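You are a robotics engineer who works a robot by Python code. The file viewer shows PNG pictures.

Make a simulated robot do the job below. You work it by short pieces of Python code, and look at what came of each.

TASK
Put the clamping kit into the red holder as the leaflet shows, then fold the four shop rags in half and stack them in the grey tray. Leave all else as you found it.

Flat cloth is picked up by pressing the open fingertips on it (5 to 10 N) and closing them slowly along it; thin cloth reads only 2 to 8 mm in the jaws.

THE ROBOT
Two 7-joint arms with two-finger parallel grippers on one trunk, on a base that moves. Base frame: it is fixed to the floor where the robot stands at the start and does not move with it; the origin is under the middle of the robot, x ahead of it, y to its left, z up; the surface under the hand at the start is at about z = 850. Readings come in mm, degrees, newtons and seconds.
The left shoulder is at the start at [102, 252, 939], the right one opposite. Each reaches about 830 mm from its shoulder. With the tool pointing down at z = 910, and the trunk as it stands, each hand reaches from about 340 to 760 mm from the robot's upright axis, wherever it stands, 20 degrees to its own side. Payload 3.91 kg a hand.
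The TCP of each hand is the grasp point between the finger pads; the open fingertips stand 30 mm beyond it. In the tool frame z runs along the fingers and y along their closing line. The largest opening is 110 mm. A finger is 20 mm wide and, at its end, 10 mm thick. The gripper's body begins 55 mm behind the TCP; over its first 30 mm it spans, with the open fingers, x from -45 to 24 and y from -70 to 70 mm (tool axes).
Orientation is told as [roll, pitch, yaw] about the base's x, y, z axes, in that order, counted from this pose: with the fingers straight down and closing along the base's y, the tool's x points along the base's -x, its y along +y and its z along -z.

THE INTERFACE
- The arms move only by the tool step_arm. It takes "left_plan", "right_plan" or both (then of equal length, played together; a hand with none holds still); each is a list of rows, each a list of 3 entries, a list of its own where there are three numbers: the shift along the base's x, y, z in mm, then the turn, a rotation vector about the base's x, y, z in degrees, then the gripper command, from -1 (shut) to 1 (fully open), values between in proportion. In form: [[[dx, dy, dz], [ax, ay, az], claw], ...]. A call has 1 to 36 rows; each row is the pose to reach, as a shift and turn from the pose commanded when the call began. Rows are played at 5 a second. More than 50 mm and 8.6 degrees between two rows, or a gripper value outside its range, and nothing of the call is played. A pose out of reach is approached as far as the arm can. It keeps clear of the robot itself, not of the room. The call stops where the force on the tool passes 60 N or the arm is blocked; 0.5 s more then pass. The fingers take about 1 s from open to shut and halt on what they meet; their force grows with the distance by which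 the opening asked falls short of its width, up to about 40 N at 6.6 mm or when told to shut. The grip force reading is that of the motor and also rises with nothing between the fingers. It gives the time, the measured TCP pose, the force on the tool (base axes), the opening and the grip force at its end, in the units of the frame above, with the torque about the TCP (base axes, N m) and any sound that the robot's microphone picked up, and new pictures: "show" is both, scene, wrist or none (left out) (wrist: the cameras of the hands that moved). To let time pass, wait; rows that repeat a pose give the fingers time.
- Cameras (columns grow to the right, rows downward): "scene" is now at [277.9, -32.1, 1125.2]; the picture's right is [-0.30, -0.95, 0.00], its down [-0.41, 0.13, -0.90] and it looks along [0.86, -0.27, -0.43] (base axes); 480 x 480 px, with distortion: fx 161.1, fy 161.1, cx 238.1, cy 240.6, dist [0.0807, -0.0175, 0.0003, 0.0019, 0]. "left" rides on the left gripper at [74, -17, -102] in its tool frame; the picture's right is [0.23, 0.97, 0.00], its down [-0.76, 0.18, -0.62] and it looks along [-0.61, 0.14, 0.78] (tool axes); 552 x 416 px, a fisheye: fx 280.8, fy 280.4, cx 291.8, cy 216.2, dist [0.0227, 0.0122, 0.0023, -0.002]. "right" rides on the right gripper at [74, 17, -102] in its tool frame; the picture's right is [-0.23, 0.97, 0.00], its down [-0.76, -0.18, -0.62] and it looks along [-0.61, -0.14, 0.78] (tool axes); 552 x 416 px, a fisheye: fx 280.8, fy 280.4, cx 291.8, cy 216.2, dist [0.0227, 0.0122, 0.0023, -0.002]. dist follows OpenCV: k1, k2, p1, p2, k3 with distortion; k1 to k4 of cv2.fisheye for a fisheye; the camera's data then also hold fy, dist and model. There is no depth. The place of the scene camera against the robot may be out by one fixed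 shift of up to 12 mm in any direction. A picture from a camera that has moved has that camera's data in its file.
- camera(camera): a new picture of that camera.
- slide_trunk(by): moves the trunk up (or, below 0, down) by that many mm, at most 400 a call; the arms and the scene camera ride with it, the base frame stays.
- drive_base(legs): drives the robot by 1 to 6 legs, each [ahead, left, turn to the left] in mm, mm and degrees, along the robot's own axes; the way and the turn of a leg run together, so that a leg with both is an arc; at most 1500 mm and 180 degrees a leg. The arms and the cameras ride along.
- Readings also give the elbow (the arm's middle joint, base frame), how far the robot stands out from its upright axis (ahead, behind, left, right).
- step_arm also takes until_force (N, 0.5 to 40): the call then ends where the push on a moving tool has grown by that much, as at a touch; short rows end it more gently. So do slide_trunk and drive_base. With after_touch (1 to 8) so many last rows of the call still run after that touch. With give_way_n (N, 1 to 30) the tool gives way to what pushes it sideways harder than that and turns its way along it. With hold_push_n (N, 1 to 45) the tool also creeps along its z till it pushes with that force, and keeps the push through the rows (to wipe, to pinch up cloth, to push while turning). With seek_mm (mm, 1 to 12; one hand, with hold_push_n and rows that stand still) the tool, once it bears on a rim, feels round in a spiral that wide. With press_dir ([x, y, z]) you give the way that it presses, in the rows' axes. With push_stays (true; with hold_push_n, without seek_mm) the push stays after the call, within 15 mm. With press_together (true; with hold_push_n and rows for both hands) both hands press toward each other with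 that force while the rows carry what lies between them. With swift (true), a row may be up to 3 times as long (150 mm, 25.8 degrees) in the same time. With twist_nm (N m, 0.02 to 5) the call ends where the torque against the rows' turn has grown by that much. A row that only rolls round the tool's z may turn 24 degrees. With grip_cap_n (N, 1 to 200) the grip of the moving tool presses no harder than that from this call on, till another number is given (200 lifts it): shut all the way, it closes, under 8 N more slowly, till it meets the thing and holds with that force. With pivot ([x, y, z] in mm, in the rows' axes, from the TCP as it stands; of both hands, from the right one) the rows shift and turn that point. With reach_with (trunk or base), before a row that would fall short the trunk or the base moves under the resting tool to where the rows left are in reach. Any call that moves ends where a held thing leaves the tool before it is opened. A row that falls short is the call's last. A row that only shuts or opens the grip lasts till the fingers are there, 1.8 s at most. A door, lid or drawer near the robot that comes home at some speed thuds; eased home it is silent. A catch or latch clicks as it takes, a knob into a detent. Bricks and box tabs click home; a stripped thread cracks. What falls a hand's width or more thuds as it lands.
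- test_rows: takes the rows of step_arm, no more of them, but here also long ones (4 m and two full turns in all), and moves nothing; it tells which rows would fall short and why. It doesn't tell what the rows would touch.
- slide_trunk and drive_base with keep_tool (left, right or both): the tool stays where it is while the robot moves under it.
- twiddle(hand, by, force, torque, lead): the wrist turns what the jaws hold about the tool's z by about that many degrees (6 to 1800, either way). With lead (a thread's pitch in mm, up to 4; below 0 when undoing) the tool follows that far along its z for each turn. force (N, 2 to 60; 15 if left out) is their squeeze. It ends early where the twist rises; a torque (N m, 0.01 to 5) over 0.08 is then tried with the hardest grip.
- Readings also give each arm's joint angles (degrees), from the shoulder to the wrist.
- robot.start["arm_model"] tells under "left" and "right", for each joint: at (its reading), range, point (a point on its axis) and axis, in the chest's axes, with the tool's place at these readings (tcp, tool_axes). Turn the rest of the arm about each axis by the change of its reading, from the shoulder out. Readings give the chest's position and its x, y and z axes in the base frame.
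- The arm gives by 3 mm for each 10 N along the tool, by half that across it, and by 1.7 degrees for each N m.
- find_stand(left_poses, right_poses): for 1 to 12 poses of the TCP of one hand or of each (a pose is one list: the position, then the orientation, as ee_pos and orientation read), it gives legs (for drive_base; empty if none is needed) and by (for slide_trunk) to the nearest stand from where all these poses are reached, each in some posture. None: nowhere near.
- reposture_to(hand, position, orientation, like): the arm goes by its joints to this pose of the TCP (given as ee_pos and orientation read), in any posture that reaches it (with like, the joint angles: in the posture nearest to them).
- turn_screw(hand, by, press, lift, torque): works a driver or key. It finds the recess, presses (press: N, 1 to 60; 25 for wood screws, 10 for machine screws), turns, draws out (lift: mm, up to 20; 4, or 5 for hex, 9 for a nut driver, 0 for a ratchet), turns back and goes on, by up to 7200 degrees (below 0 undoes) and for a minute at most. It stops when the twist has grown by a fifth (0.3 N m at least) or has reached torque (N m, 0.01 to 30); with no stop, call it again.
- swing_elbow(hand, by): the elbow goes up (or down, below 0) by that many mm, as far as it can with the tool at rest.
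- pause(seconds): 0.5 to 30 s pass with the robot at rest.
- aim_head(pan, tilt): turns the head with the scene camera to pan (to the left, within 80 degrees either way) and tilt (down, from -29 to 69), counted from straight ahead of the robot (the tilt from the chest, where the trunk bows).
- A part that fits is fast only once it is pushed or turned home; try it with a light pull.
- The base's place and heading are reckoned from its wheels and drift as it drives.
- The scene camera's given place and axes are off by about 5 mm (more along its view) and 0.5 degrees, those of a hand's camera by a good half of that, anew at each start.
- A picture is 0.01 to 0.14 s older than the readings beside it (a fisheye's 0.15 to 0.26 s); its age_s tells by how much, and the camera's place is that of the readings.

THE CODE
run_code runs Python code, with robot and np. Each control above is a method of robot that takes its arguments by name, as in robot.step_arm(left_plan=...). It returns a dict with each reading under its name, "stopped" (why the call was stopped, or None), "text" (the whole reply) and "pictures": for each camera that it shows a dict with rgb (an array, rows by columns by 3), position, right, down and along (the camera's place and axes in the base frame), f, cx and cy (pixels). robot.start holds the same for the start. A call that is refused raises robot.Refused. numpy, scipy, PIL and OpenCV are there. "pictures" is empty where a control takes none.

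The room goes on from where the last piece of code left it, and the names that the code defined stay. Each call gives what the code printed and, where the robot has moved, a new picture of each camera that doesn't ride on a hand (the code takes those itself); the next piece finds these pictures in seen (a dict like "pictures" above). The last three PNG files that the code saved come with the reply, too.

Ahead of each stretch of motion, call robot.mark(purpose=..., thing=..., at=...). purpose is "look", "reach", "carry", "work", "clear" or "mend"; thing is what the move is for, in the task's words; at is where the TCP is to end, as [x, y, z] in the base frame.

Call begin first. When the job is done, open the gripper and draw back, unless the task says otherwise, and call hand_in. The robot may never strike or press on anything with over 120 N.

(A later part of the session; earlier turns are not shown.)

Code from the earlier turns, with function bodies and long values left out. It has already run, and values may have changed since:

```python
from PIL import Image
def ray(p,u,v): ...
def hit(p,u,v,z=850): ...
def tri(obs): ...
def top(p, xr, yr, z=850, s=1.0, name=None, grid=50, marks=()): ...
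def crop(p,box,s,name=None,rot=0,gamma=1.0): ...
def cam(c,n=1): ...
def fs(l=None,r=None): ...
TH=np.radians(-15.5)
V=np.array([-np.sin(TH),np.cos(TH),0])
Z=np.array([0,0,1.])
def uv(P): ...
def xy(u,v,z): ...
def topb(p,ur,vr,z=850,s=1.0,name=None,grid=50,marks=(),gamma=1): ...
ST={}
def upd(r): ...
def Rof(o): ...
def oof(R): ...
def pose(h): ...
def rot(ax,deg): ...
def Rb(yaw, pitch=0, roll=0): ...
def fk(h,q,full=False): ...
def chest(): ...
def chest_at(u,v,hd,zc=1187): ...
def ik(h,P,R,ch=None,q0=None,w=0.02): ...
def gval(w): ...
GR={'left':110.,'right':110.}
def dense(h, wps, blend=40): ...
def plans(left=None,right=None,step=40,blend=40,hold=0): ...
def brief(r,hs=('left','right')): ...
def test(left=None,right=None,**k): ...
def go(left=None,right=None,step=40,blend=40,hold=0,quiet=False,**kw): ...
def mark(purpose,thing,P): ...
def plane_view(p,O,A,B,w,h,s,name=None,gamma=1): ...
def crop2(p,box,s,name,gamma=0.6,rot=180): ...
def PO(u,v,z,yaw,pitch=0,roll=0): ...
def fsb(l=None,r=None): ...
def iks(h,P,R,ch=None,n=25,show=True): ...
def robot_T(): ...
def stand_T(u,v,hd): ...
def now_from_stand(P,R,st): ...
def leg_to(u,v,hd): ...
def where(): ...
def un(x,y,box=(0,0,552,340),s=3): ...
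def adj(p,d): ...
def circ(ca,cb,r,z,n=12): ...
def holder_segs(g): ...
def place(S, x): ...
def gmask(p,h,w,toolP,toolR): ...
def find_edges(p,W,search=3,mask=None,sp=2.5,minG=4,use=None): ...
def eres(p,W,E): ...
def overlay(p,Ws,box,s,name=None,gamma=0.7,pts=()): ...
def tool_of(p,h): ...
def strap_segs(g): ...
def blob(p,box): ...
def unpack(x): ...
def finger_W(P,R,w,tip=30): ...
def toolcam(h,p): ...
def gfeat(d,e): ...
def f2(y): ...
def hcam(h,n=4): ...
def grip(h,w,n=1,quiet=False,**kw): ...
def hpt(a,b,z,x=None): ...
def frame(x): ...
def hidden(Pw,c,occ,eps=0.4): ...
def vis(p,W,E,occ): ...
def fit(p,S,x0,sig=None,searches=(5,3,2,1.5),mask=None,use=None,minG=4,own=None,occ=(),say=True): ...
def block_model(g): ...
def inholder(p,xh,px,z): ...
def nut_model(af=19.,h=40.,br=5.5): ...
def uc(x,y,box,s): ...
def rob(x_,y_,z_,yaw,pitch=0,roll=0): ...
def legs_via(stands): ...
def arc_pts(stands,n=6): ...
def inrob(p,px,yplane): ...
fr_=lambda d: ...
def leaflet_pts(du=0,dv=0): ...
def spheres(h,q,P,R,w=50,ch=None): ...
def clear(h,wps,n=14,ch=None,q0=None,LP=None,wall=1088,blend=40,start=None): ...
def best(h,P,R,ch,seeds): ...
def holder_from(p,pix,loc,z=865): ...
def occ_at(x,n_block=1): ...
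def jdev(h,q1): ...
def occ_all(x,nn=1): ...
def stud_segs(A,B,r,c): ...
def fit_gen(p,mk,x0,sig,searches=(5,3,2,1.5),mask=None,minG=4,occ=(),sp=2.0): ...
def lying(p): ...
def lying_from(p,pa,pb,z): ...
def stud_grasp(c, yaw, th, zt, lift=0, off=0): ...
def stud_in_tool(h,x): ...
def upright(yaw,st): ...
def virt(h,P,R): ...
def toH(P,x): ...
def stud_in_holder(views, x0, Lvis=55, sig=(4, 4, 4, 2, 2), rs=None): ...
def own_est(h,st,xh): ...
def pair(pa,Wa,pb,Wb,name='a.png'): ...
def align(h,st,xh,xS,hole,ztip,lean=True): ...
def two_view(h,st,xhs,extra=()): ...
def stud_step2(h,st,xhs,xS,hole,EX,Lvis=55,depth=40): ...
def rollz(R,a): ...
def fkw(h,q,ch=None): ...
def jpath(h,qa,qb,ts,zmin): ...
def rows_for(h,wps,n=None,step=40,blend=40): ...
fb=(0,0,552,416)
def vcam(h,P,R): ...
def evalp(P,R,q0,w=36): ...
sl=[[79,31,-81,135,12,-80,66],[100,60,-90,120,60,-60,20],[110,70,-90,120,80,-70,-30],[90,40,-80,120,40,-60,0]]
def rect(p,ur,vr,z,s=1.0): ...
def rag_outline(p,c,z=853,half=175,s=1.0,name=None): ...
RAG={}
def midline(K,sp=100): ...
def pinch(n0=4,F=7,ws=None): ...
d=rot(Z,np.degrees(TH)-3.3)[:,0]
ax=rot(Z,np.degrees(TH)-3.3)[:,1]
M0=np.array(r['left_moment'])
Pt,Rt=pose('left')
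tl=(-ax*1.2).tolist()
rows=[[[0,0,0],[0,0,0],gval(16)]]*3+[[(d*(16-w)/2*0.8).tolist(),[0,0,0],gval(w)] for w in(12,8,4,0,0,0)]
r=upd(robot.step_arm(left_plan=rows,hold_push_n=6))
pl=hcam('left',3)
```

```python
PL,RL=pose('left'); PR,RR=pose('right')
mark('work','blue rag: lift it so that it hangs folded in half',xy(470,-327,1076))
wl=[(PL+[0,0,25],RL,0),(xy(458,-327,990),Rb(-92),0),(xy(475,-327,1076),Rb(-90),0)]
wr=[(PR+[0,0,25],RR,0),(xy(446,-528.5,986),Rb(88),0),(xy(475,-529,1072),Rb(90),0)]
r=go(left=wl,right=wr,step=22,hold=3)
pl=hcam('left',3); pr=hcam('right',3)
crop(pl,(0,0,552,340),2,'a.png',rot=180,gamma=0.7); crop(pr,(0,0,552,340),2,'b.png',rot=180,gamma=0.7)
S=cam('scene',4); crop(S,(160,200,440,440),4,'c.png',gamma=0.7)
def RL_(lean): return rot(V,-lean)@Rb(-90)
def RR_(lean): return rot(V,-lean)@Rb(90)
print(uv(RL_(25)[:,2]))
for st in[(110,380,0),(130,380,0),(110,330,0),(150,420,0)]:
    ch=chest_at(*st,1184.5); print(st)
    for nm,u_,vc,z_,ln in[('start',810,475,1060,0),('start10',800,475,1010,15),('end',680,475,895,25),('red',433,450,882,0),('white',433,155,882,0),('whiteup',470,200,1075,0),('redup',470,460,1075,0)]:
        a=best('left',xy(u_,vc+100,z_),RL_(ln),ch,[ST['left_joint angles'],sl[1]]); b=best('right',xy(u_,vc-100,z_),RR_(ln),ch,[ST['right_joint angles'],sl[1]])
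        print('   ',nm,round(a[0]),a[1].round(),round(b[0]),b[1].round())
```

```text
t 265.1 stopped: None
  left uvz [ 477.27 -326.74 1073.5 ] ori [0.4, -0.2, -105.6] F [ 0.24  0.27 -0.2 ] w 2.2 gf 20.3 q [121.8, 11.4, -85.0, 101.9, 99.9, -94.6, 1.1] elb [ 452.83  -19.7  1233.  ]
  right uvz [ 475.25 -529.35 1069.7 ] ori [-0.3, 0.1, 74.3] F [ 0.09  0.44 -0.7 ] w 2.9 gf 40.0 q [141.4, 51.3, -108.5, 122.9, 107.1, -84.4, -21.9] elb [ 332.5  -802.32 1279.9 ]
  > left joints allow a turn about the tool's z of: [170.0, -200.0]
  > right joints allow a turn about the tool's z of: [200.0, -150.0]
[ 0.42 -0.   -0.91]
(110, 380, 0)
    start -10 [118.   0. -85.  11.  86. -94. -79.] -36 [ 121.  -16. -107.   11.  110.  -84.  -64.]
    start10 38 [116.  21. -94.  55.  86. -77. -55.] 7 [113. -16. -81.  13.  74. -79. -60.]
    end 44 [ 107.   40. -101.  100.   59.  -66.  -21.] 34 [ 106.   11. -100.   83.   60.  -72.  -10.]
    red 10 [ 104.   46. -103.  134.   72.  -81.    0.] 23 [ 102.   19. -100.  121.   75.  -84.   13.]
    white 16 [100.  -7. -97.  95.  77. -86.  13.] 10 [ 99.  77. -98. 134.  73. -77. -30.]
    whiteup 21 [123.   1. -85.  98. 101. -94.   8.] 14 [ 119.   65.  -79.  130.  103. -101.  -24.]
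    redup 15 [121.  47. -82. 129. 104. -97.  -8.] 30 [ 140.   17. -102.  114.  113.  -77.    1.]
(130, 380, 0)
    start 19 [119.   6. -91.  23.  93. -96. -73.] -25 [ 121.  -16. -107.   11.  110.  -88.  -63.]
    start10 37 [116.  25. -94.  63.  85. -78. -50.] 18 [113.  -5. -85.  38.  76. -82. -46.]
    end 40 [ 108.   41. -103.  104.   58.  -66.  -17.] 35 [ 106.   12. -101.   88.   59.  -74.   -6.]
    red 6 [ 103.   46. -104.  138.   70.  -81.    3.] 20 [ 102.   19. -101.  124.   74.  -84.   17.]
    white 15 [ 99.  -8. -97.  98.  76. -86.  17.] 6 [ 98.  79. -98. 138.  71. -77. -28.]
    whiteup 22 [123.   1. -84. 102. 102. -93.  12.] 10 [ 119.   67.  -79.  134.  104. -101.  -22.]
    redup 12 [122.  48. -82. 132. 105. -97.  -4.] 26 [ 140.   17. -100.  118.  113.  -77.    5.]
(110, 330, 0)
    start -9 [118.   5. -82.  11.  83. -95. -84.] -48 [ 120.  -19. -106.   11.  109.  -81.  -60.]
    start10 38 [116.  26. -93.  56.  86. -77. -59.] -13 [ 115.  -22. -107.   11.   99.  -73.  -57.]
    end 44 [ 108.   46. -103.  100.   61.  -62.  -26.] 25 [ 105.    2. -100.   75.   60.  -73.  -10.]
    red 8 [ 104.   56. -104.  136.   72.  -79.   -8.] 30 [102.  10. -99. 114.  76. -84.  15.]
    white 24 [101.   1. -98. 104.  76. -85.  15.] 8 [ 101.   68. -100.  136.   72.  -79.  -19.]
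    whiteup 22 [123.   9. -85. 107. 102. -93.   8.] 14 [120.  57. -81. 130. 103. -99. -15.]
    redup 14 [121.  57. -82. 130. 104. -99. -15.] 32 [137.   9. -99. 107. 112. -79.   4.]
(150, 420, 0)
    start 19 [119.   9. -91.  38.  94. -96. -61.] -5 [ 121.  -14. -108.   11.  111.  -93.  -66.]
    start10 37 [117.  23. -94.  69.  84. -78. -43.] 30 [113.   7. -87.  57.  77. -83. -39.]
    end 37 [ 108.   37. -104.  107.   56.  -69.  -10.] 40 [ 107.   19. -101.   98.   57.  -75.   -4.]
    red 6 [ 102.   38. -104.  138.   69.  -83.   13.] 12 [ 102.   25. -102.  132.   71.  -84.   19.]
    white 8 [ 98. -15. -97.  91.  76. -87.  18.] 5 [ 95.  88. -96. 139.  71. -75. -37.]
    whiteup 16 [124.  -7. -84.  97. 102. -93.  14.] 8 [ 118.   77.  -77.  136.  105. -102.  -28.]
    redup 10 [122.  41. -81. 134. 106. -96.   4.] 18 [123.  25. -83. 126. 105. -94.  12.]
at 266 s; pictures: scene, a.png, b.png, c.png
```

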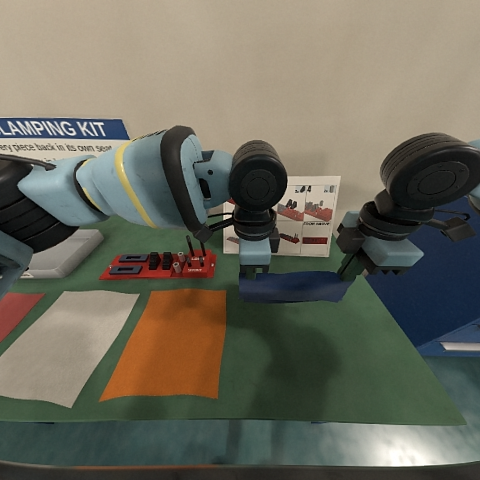

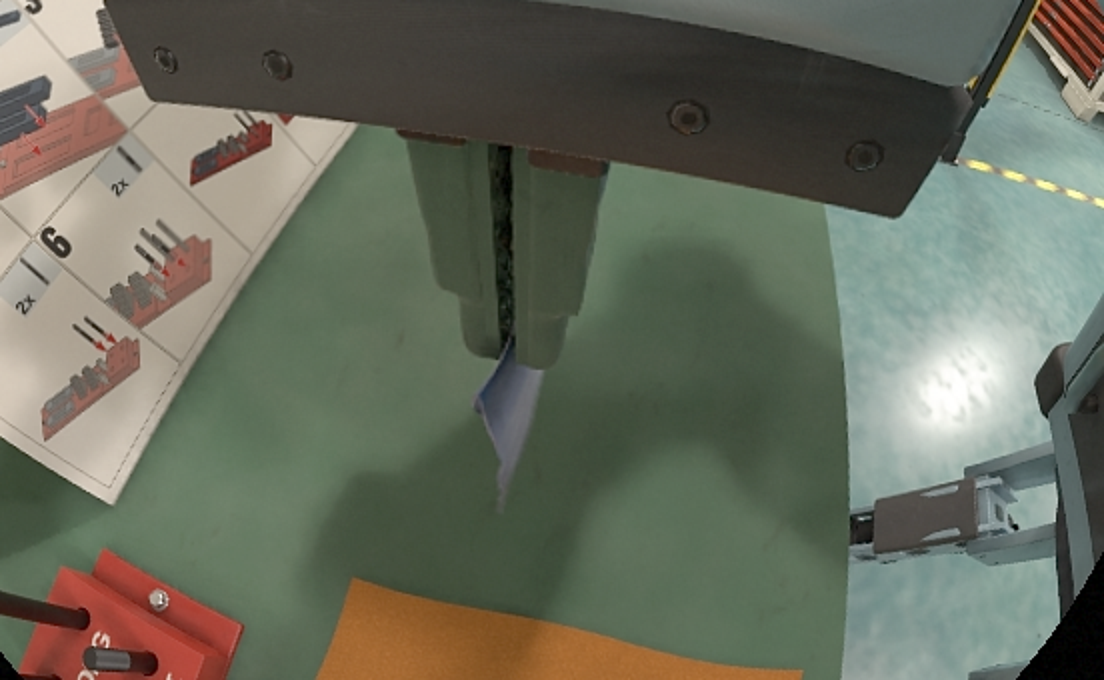

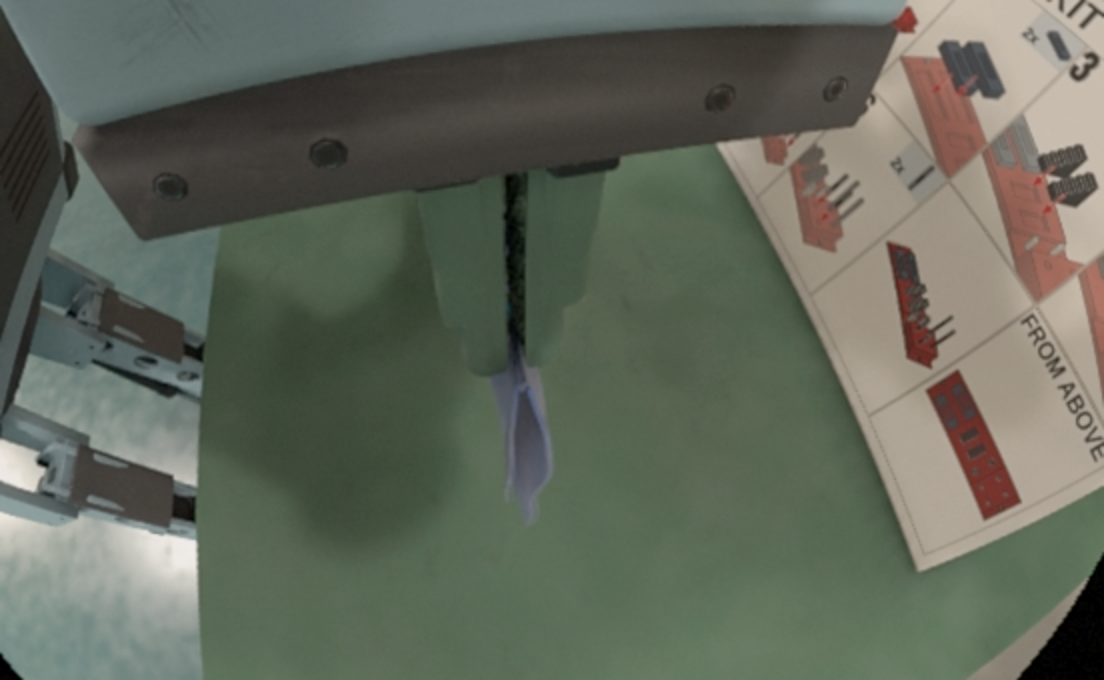

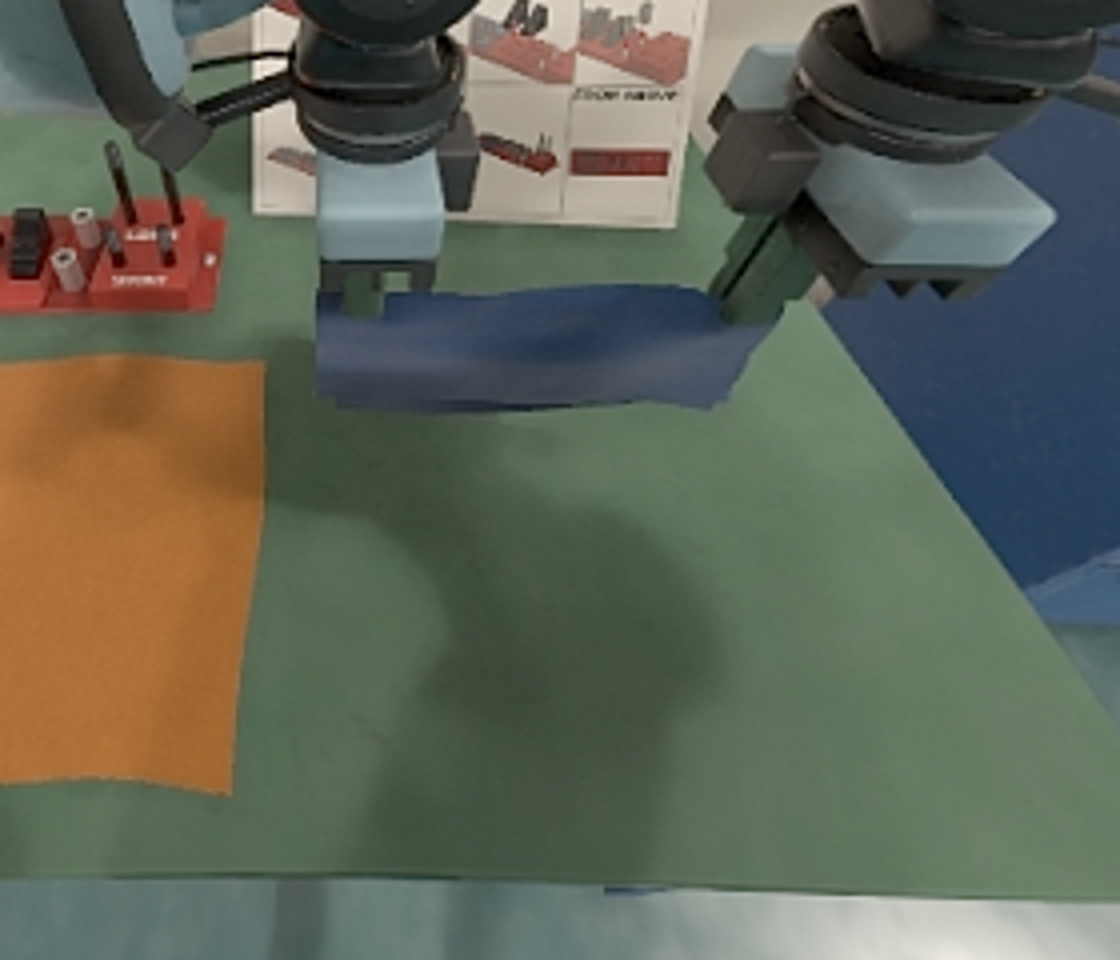

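```python
stT=(120,400,0)
mark('carry','blue rag to the grey tray',xy(690,575,895))
r=upd(robot.drive_base(legs=legs_via([stT]))); brief(r); where()
S38=cam('scene',6); topb(S38,(250,950),(-50,740),852,1.6,'b.png',grid=50)
pl=hcam('left',3); pr=hcam('right',3)
crop(pl,(0,0,552,416),2,'a.png',rot=180,gamma=0.7)
```

```text
t 272.9 stopped: None
  left uvz [ 520.92  351.08 1073.5 ] ori [0.4, -0.2, -105.2] F [0.31 0.4  0.1 ] w 2.2 gf 20.3 q [121.8, 11.4, -85.1, 101.9, 99.8, -94.5, 1.1] elb [ 494.04  657.96 1233.1 ]
  right uvz [ 520.35  148.46 1068.9 ] ori [-0.3, 0.1, 74.7] F [ 0.03  0.63 -0.7 ] w 2.9 gf 40.1 q [141.4, 51.3, -108.5, 122.9, 107.1, -84.4, -21.9] elb [ 379.49 -126.07 1279.9 ]
robot u,v [115.28 366.02] hd 0.3 chest z 1185.1 out [460.0, 280.0, 340.0, 560.0]
at 273 s; pictures: scene, b.png, a.png
```

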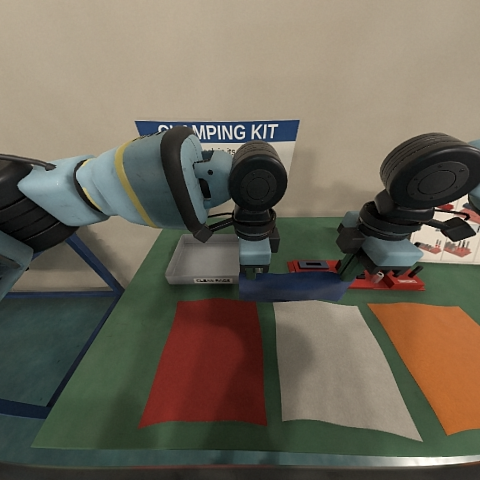

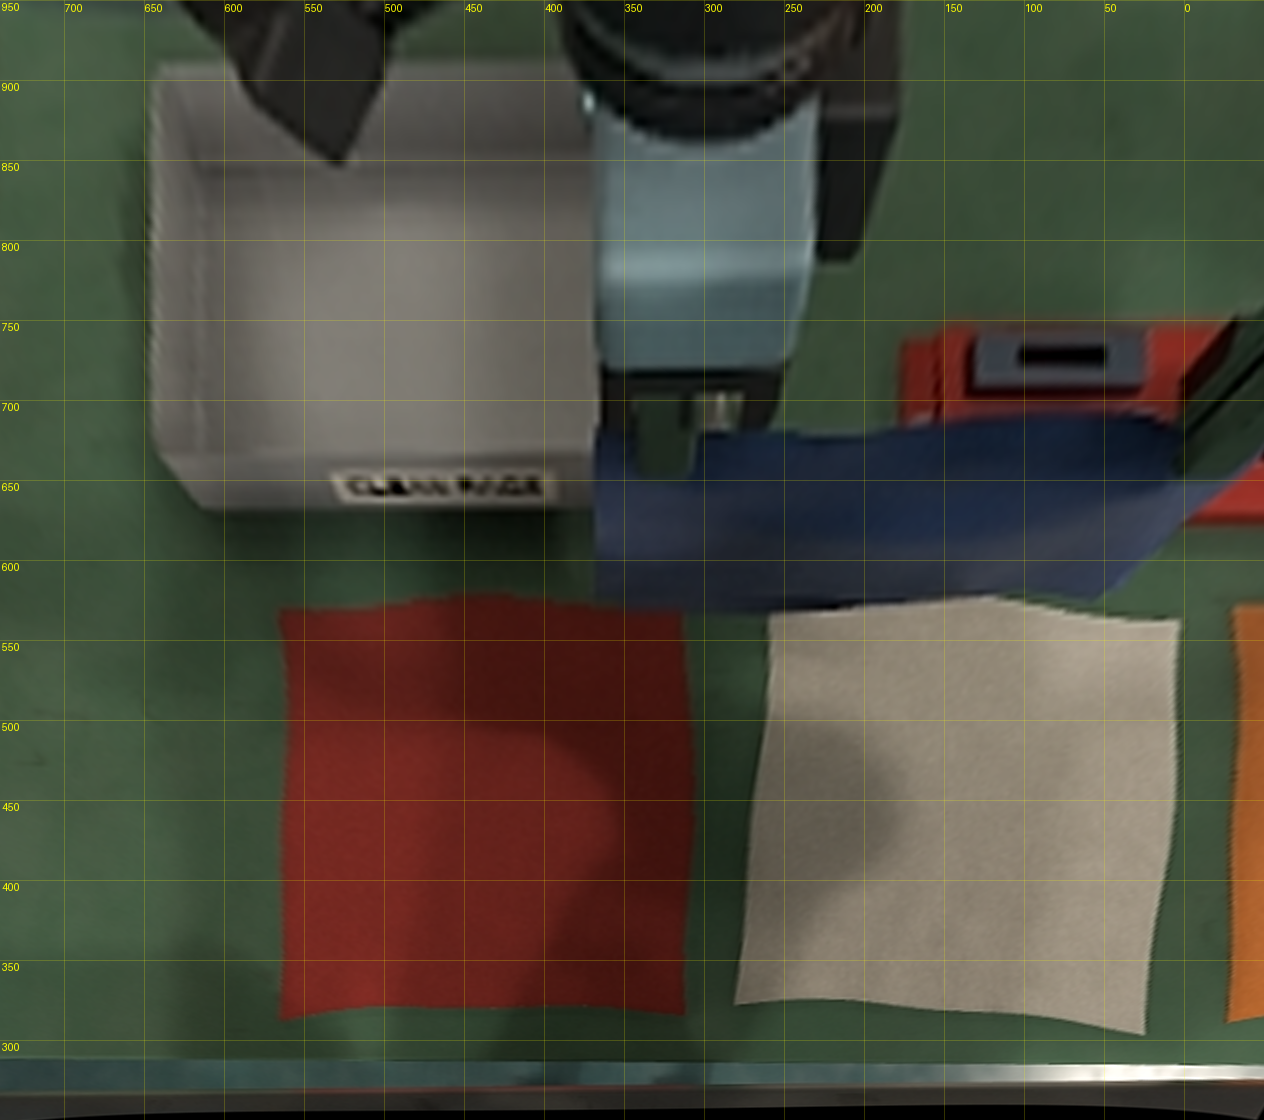

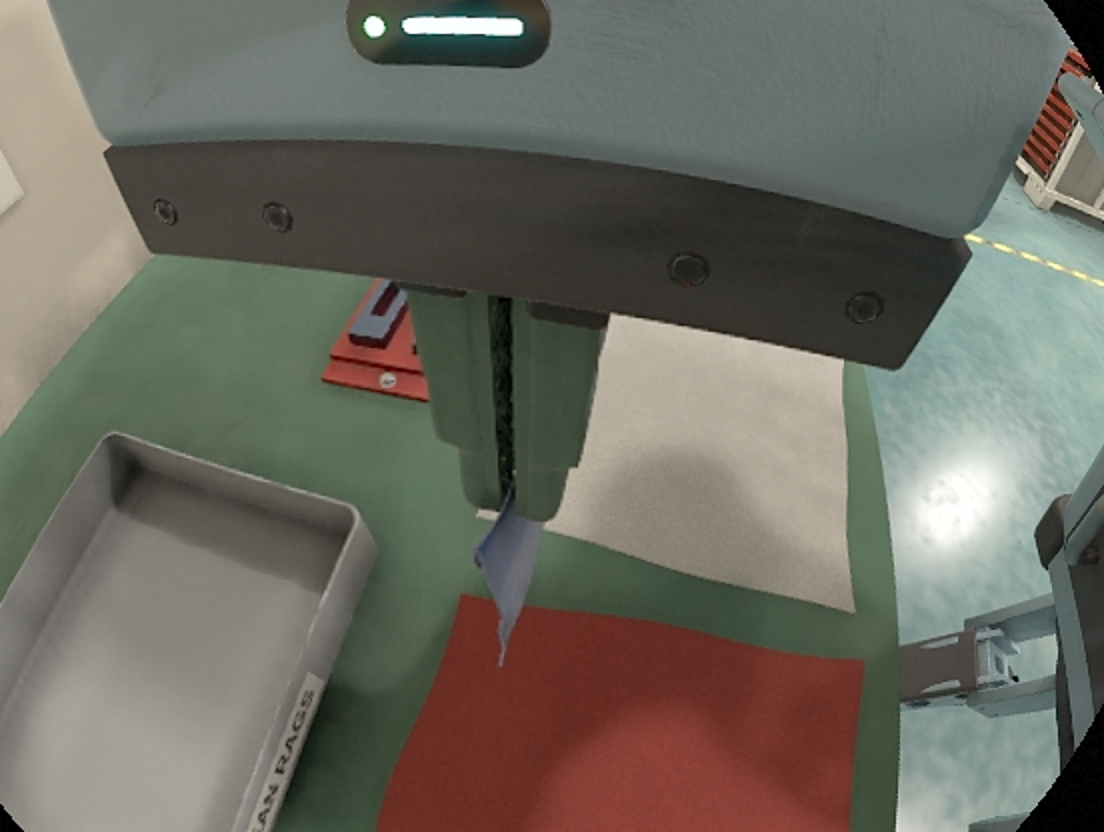

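```python
I=Image.new('RGB',(1600,1400))
I.paste(topb(pl,(580,900),(270,670),904,2,grid=50),(0,0)); I.paste(topb(S38,(580,900),(270,670),903,2,grid=50),(800,0))
I.paste(topb(pl,(580,900),(270,670),856,2,grid=50),(0,700)); I.paste(topb(S38,(580,900),(270,670),855,2,grid=50),(800,700))
I.save('a.png')
for nm,c,p_ in(('red',(443,440),S38),('white',(440,140),S38)):
    cen,K,P=rag_outline(p_,c); RAG[nm]=(cen,K,P); print(nm,cen,K)
for x,y in[(462,594),(863,661),(856,612)]: print(uv(hit(pl,*un(x,y,fb,2),854)))
```

```text
red [445.77 436.36] {'BL': array([568., 563.]), 'BR': array([567., 316.]), 'FR': array([316., 314.]), 'FL': array([314., 565.])}
white [425.85 134.39] {'BL': array([571., 315.]), 'BR': array([615., -34.]), 'FR': array([266., -34.]), 'FL': array([266., 315.])}
[564.02 328.56 854.  ]
[313.42 326.98 854.  ]
[318.15 294.99 854.  ]
at 273 s; pictures: a.png
```

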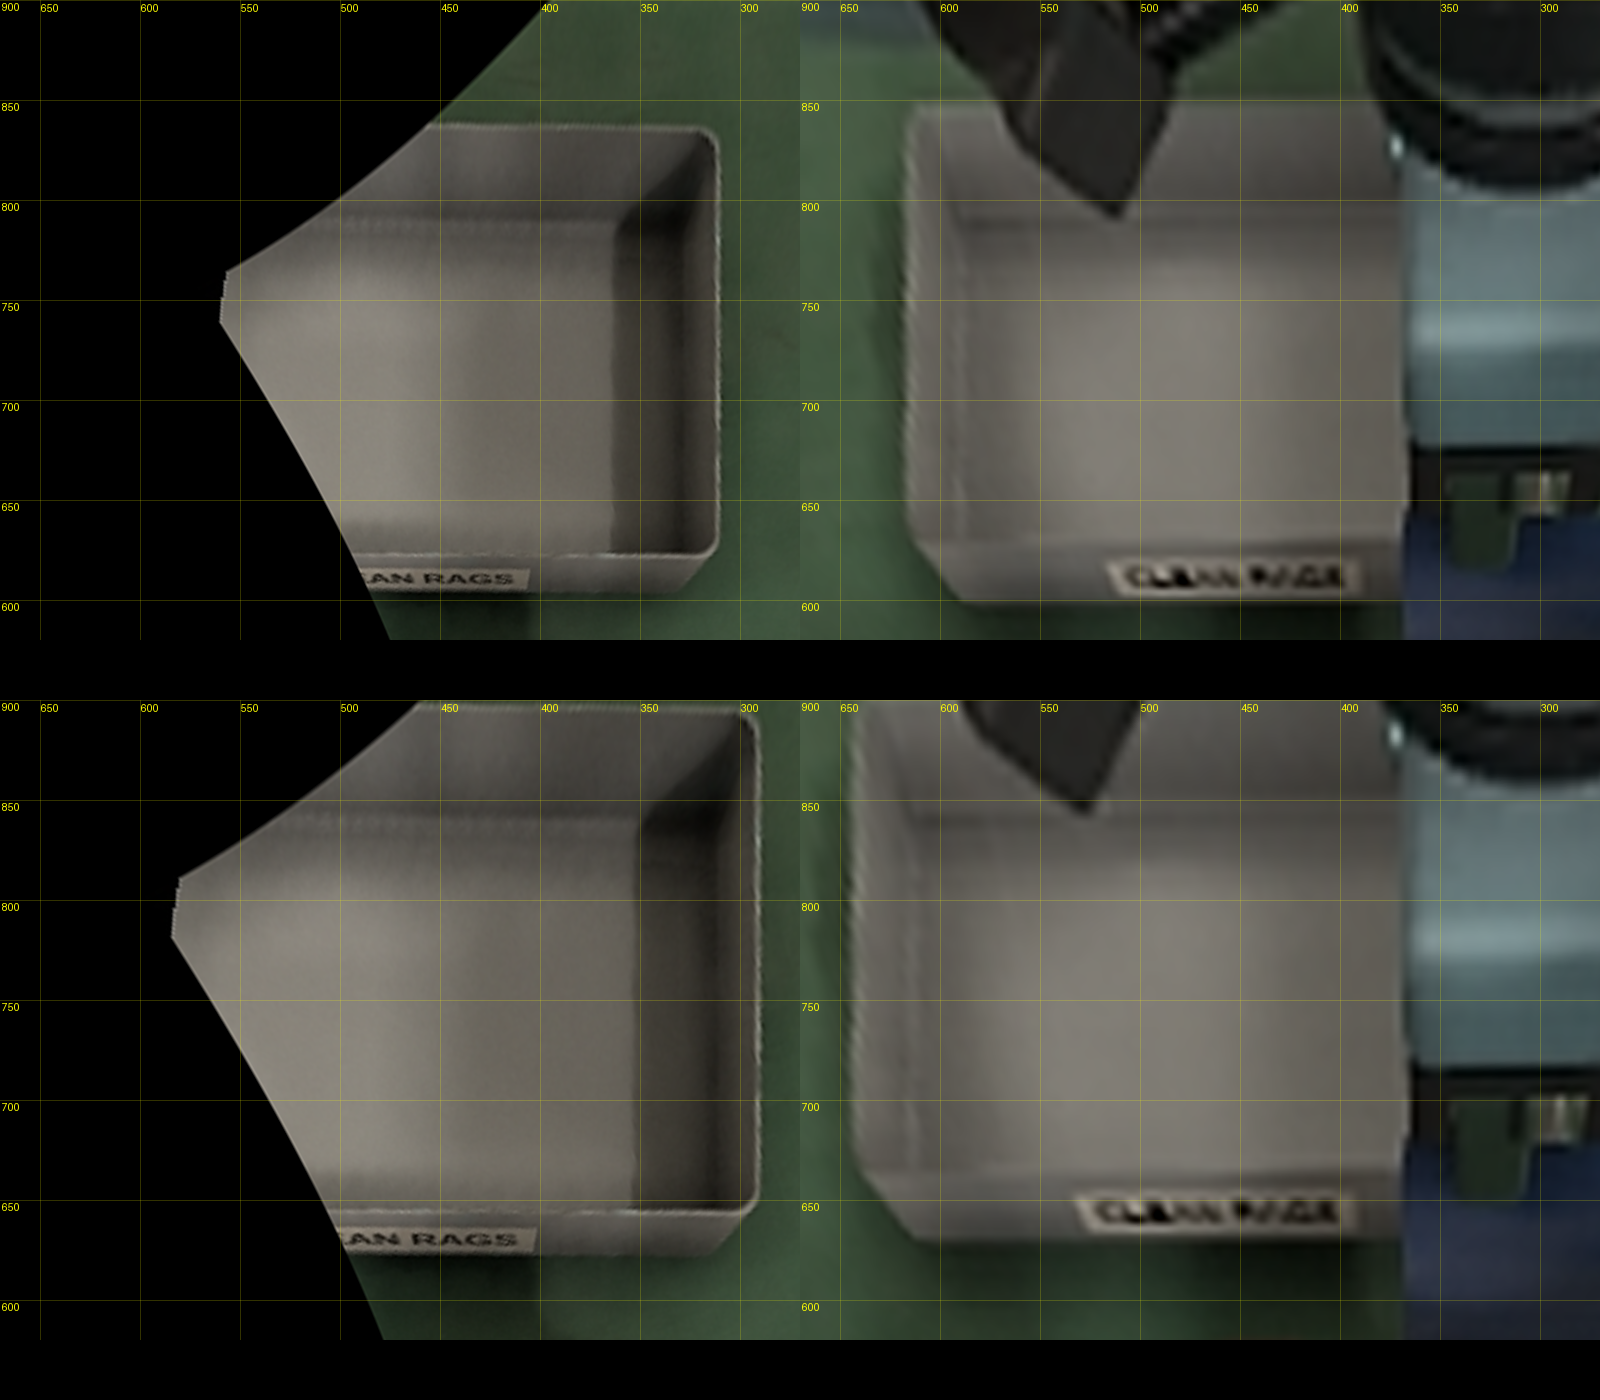

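```python
def both(u,vl,vr,z,lean,w,dz=-3.5,yaw=0,du=0):
    out=[]
    for R,v_,zz,uu in((RL_(lean),vl,z,u),(RR_(lean),vr,z+dz,u+du)):
        out.append((xy(uu,v_,zz)-R[:,2]*30,R,w))
    return out
def paths(pts):
    L=[both(*p) for p in pts]; return [a for a,b in L],[b for a,b in L]
VL=571; VR=VL-202.6; FZ=857
wl,wr=paths([(600,470,470-202.6,1048,6,0),(720,VL,VR,1045,16,0),(814,VL,VR,FZ+140,22,0)])
o=test(left=wl,right=wr,step=30)
if 'every' in o['text']:
    r=go(left=wl,right=wr,step=30,hold=3)
    pl=hcam('left',3); pr=hcam('right',3)
    crop(pl,(0,0,552,340),2,'a.png',rot=180,gamma=0.7); crop(pr,(0,0,552,340),2,'b.png',rot=180,gamma=0.7)
    I=Image.new('RGB',(1600,640))
    I.paste(topb(pl,(580,900),(270,670),904,2,grid=50),(0,0)); I.paste(topb(pr,(580,900),(270,670),900.5,2,grid=50),(800,0)); I.save('c.png')
```

```text
every row is in reach
t 277.1 stopped: None
  left uvz [ 802.51  570.93 1024.7 ] ori [22.0, 0.1, -105.5] F [ 0.99  0.17 -0.9 ] w 2.2 gf 19.1 q [114.4, 26.7, -89.4, 67.0, 76.7, -75.3, -48.6] elb [ 476.34  744.58 1189.1 ]
  right uvz [ 802.42  368.44 1021.7 ] ori [-21.8, -0.2, 74.7] F [-0.1   1.11 -1.9 ] w 2.9 gf 40.2 q [121.1, -3.5, -106.9, 44.2, 92.2, -69.3, -40.4] elb [ 498.91  166.28 1219.  ]
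  > left joints allow a turn about the tool's z of: [120.0, -220.0]
  > right joints allow a turn about the tool's z of: [210.0, -130.0]
at 277 s; pictures: scene, a.png, b.png, c.png
```

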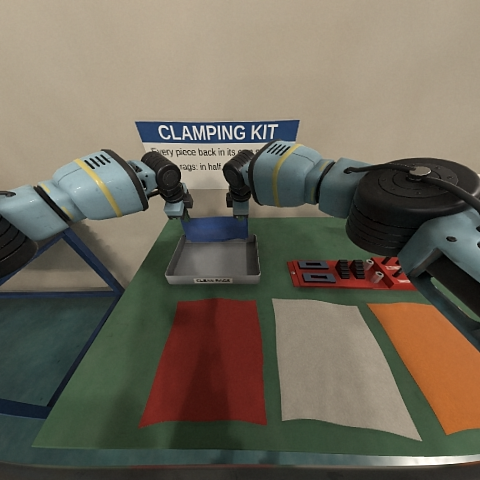

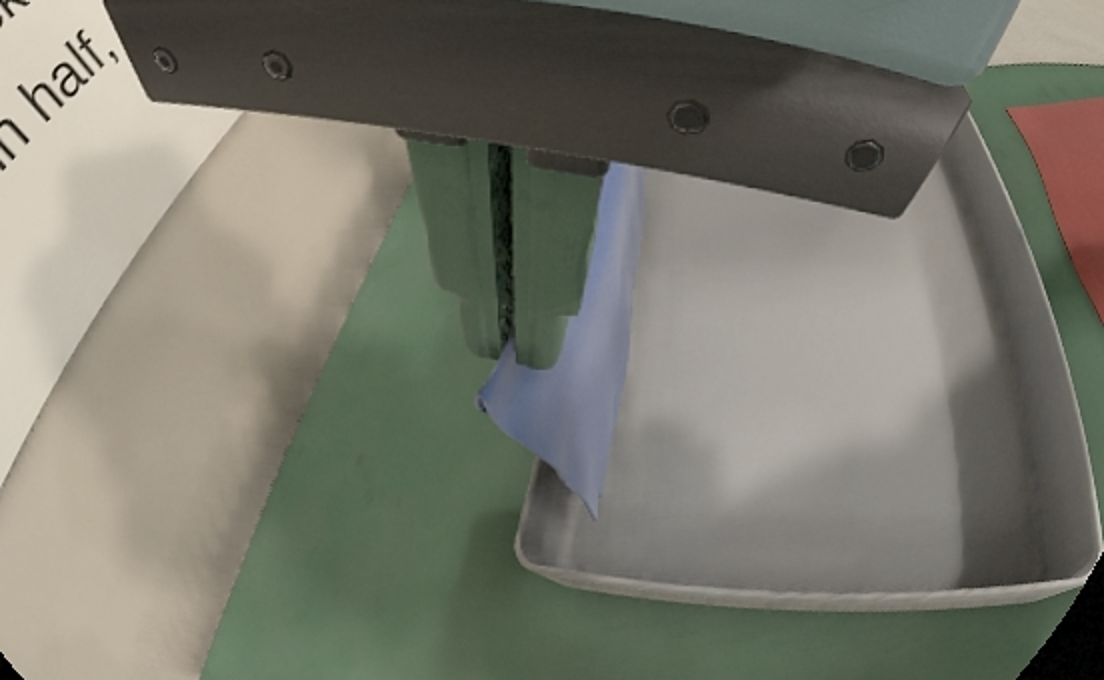

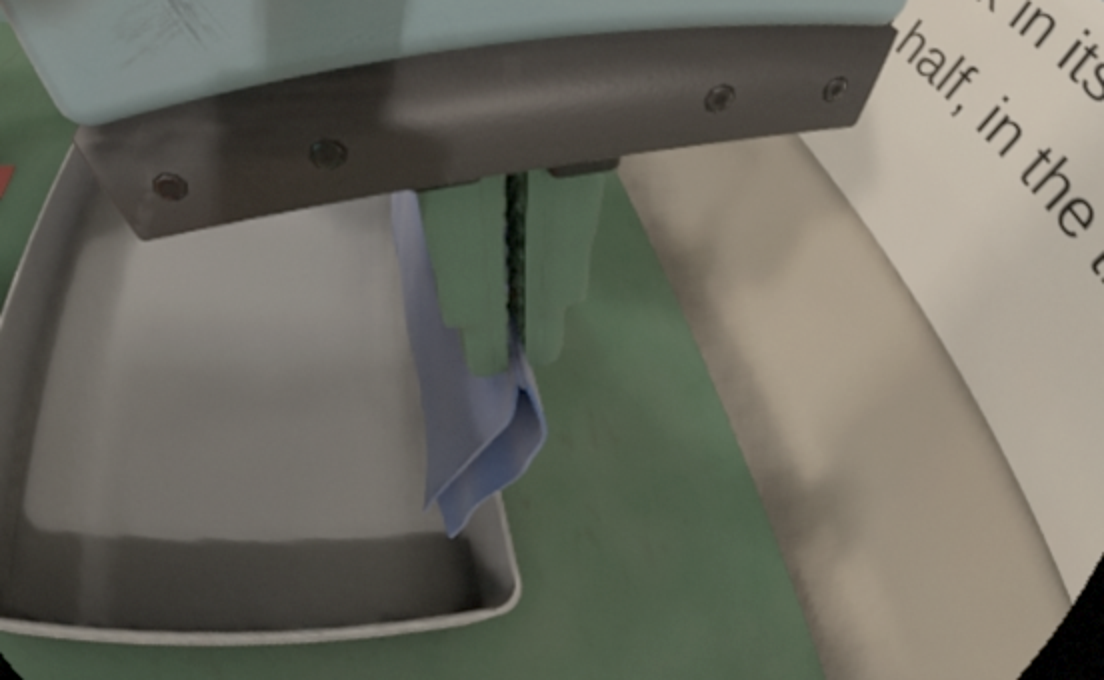

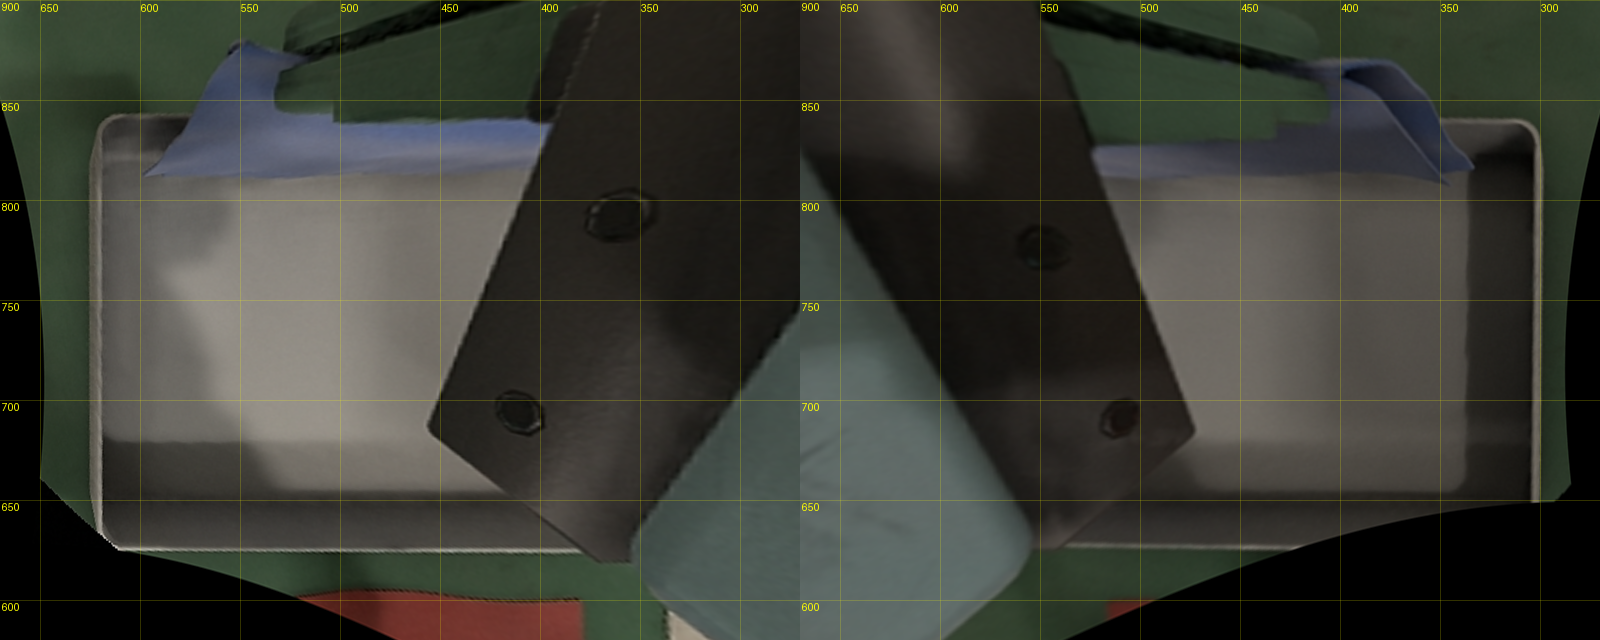

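```python
VL=563; VR=VL-202.6
def lay_pts(FZ,uf=692):
    return [(uf+108,VL,VR,FZ+120,22,0),(uf+73,VL,VR,FZ+88,22,0),(uf+37,VL,VR,FZ+53,22,0),(uf+11,VL,VR,FZ+23,22,0),(uf,VL,VR,FZ+13,22,0)]
wl,wr=paths(lay_pts(FZ))
o=test(left=wl,right=wr,step=13)
mark('carry','blue rag, laid folded in the grey tray',wl[-1][0])
r=go(left=wl,right=wr,step=13,blend=10,hold=2)
pl=hcam('left',3); pr=hcam('right',3)
crop(pl,(0,0,552,340),2,'a.png',rot=180,gamma=0.7); crop(pr,(0,0,552,340),2,'b.png',rot=180,gamma=0.7)
I=Image.new('RGB',(1600,640))
I.paste(topb(pl,(580,900),(270,670),859,2,grid=50,gamma=0.7),(0,0)); I.paste(topb(pr,(580,900),(270,670),855.5,2,grid=50,gamma=0.7),(800,0)); I.save('c.png')
```

```text
every row is in reach
t 280.9 stopped: None
  left uvz [680.91 563.36 897.5 ] ori [21.9, -0.2, -105.3] F [ 0.86  0.65 -0.8 ] w 2.2 gf 20.0 q [103.6, 39.9, -95.9, 99.8, 61.0, -69.8, -23.8] elb [ 436.12  811.05 1133.  ]
  right uvz [680.72 360.11 894.1 ] ori [-22.1, 0.1, 74.1] F [-0.17  0.99 -1.6 ] w 2.9 gf 40.0 q [119.4, 6.9, -118.8, 84.6, 75.6, -59.4, -3.6] elb [ 503.72  103.27 1204.  ]
  > left joints allow a turn about the tool's z of: [160.0, -260.0]
  > right joints allow a turn about the tool's z of: [230.0, -170.0]
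at 281 s; pictures: scene, a.png, b.png, c.png
```

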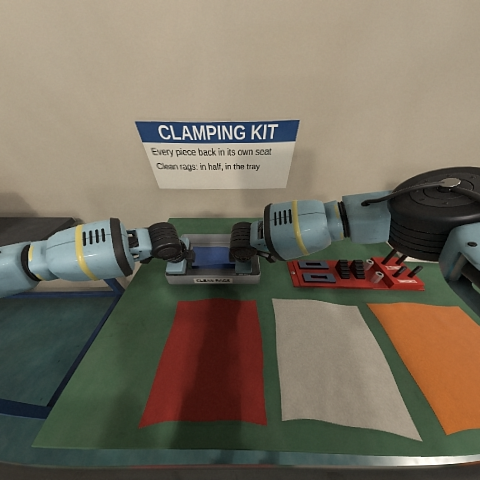

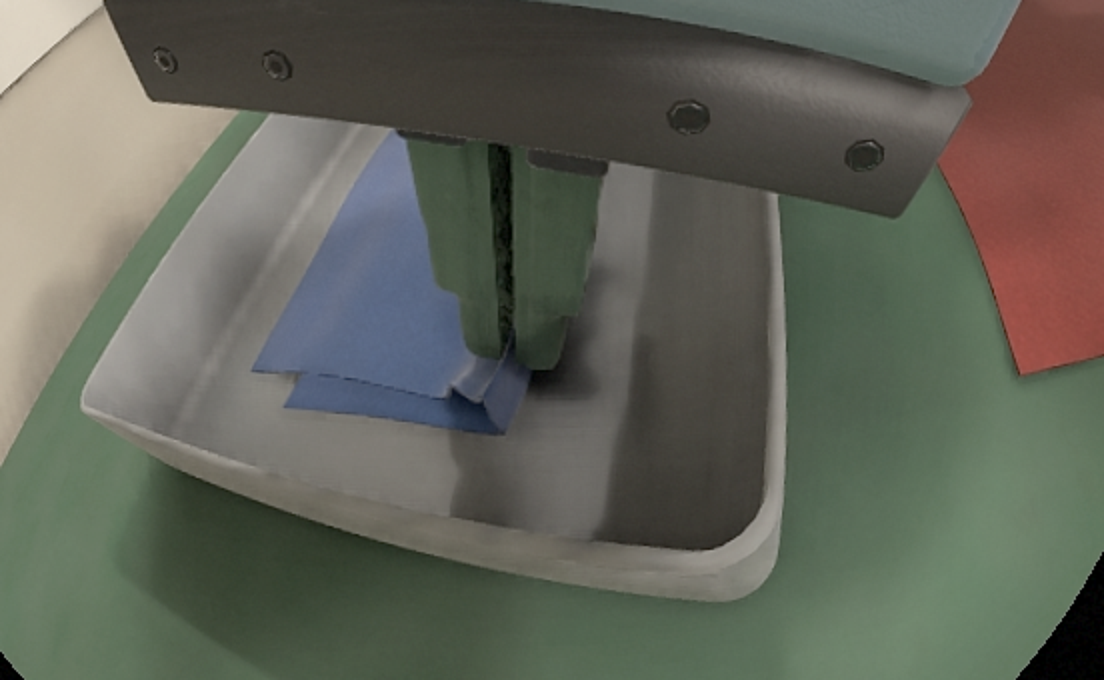

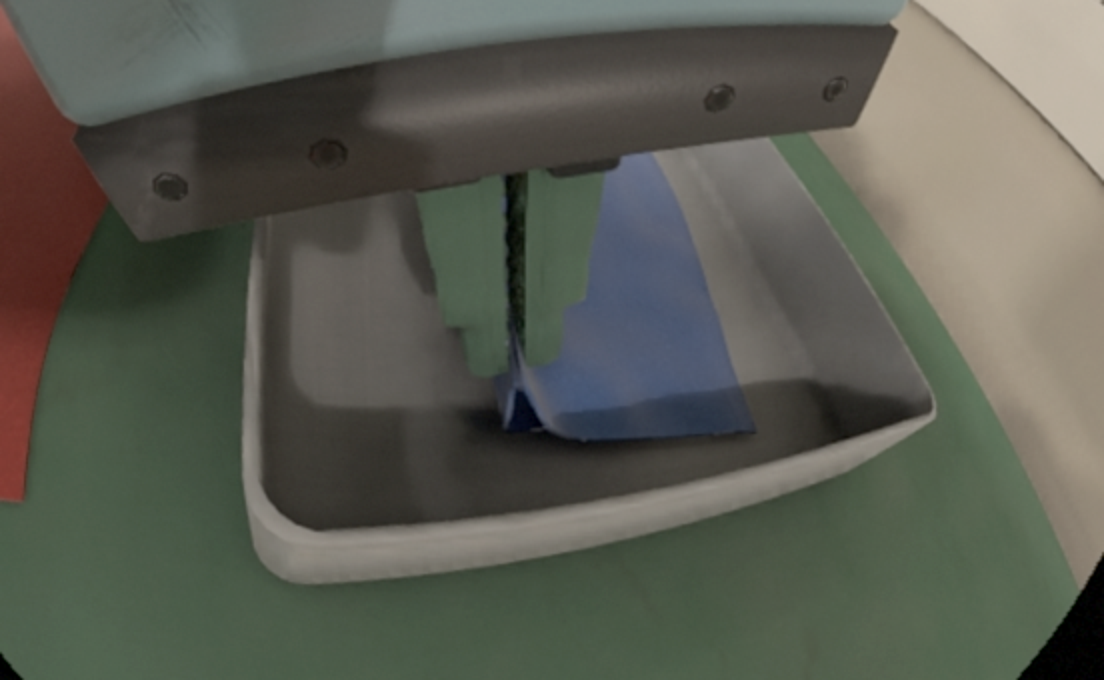

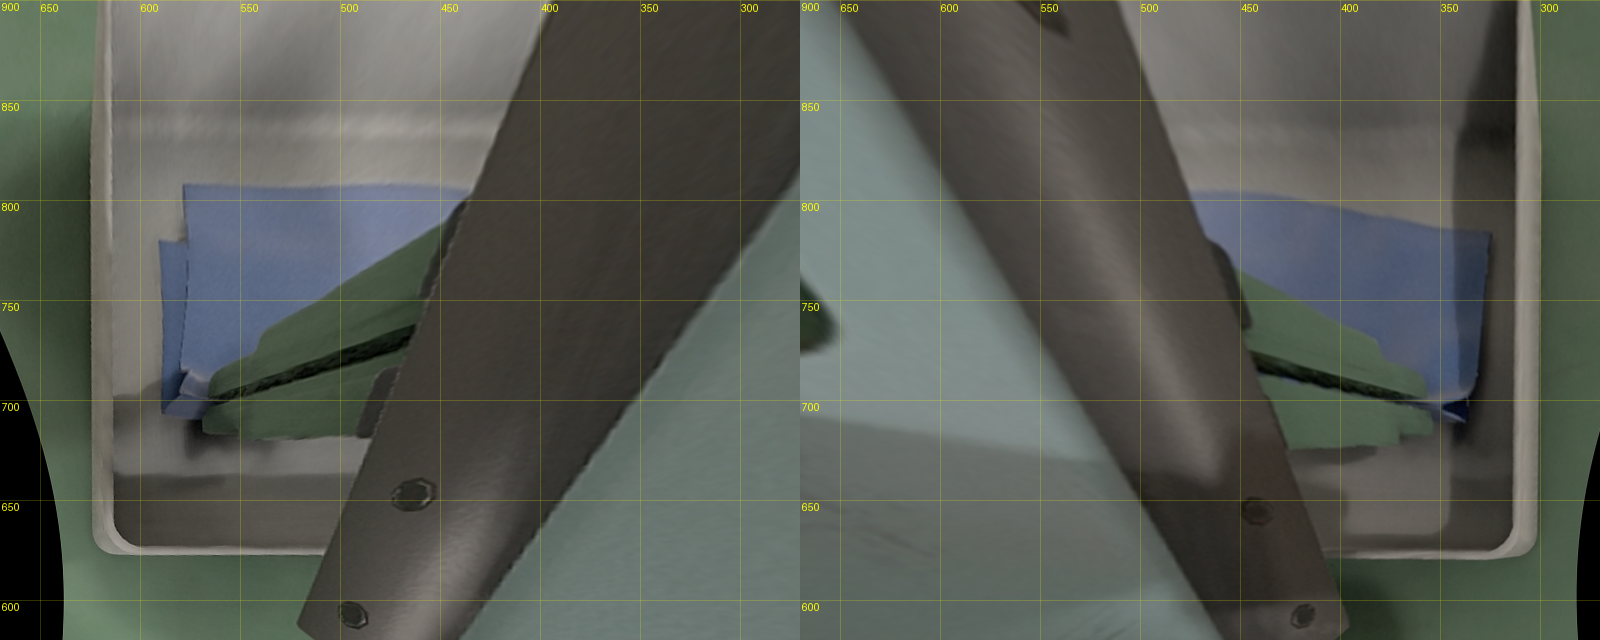

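```python
uf=692
wl,wr=paths([(uf-1,VL,VR,FZ+14,22,20),(uf-16,VL,VR,FZ+30,22,24),(uf-20,VL,VR,FZ+62,18,30)])
mark('clear','blue rag',wl[-1][0])
rows=[[[0,0,0],[0,0,0],gval(20)]]
r=upd(robot.step_arm(left_plan=rows,right_plan=rows)); GR['left']=GR['right']=20
r=go(left=wl[1:],right=wr[1:],step=14,blend=8,hold=2)
def look_tray(z=860):
    global pl,pr
    pl=hcam('left',3); pr=hcam('right',3)
    crop(pl,(0,0,552,340),2,'a.png',rot=180,gamma=0.7); crop(pr,(0,0,552,340),2,'b.png',rot=180,gamma=0.7)
    I=Image.new('RGB',(1600,640))
    I.paste(topb(pl,(580,900),(270,670),z,2,grid=50,gamma=0.7),(0,0)); I.paste(topb(pr,(580,900),(270,670),z-3.5,2,grid=50,gamma=0.7),(800,0)); I.save('c.png')
look_tray()
```

```text
t 283.4 stopped: None
  left uvz [663.22 562.81 948.5 ] ori [18.3, 0.2, -105.9] F [ 0.78  0.94 -0.9 ] w 29.2 gf 0.2 q [109.2, 41.5, -93.9, 103.8, 69.4, -76.5, -25.5] elb [ 433.91  818.63 1160.  ]
  right uvz [662.27 360.81 944.4 ] ori [-18.3, 0.0, 74.7] F [-0.13  0.48 -1.6 ] w 29.9 gf 0.1 q [124.7, 9.2, -115.1, 88.9, 83.8, -64.1, -7.3] elb [ 499.79   90.87 1235.  ]
  > left joints allow a turn about the tool's z of: [150.0, -230.0]
  > right joints allow a turn about the tool's z of: [180.0, -160.0]
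at 283 s; pictures: scene, a.png, b.png, c.png
```

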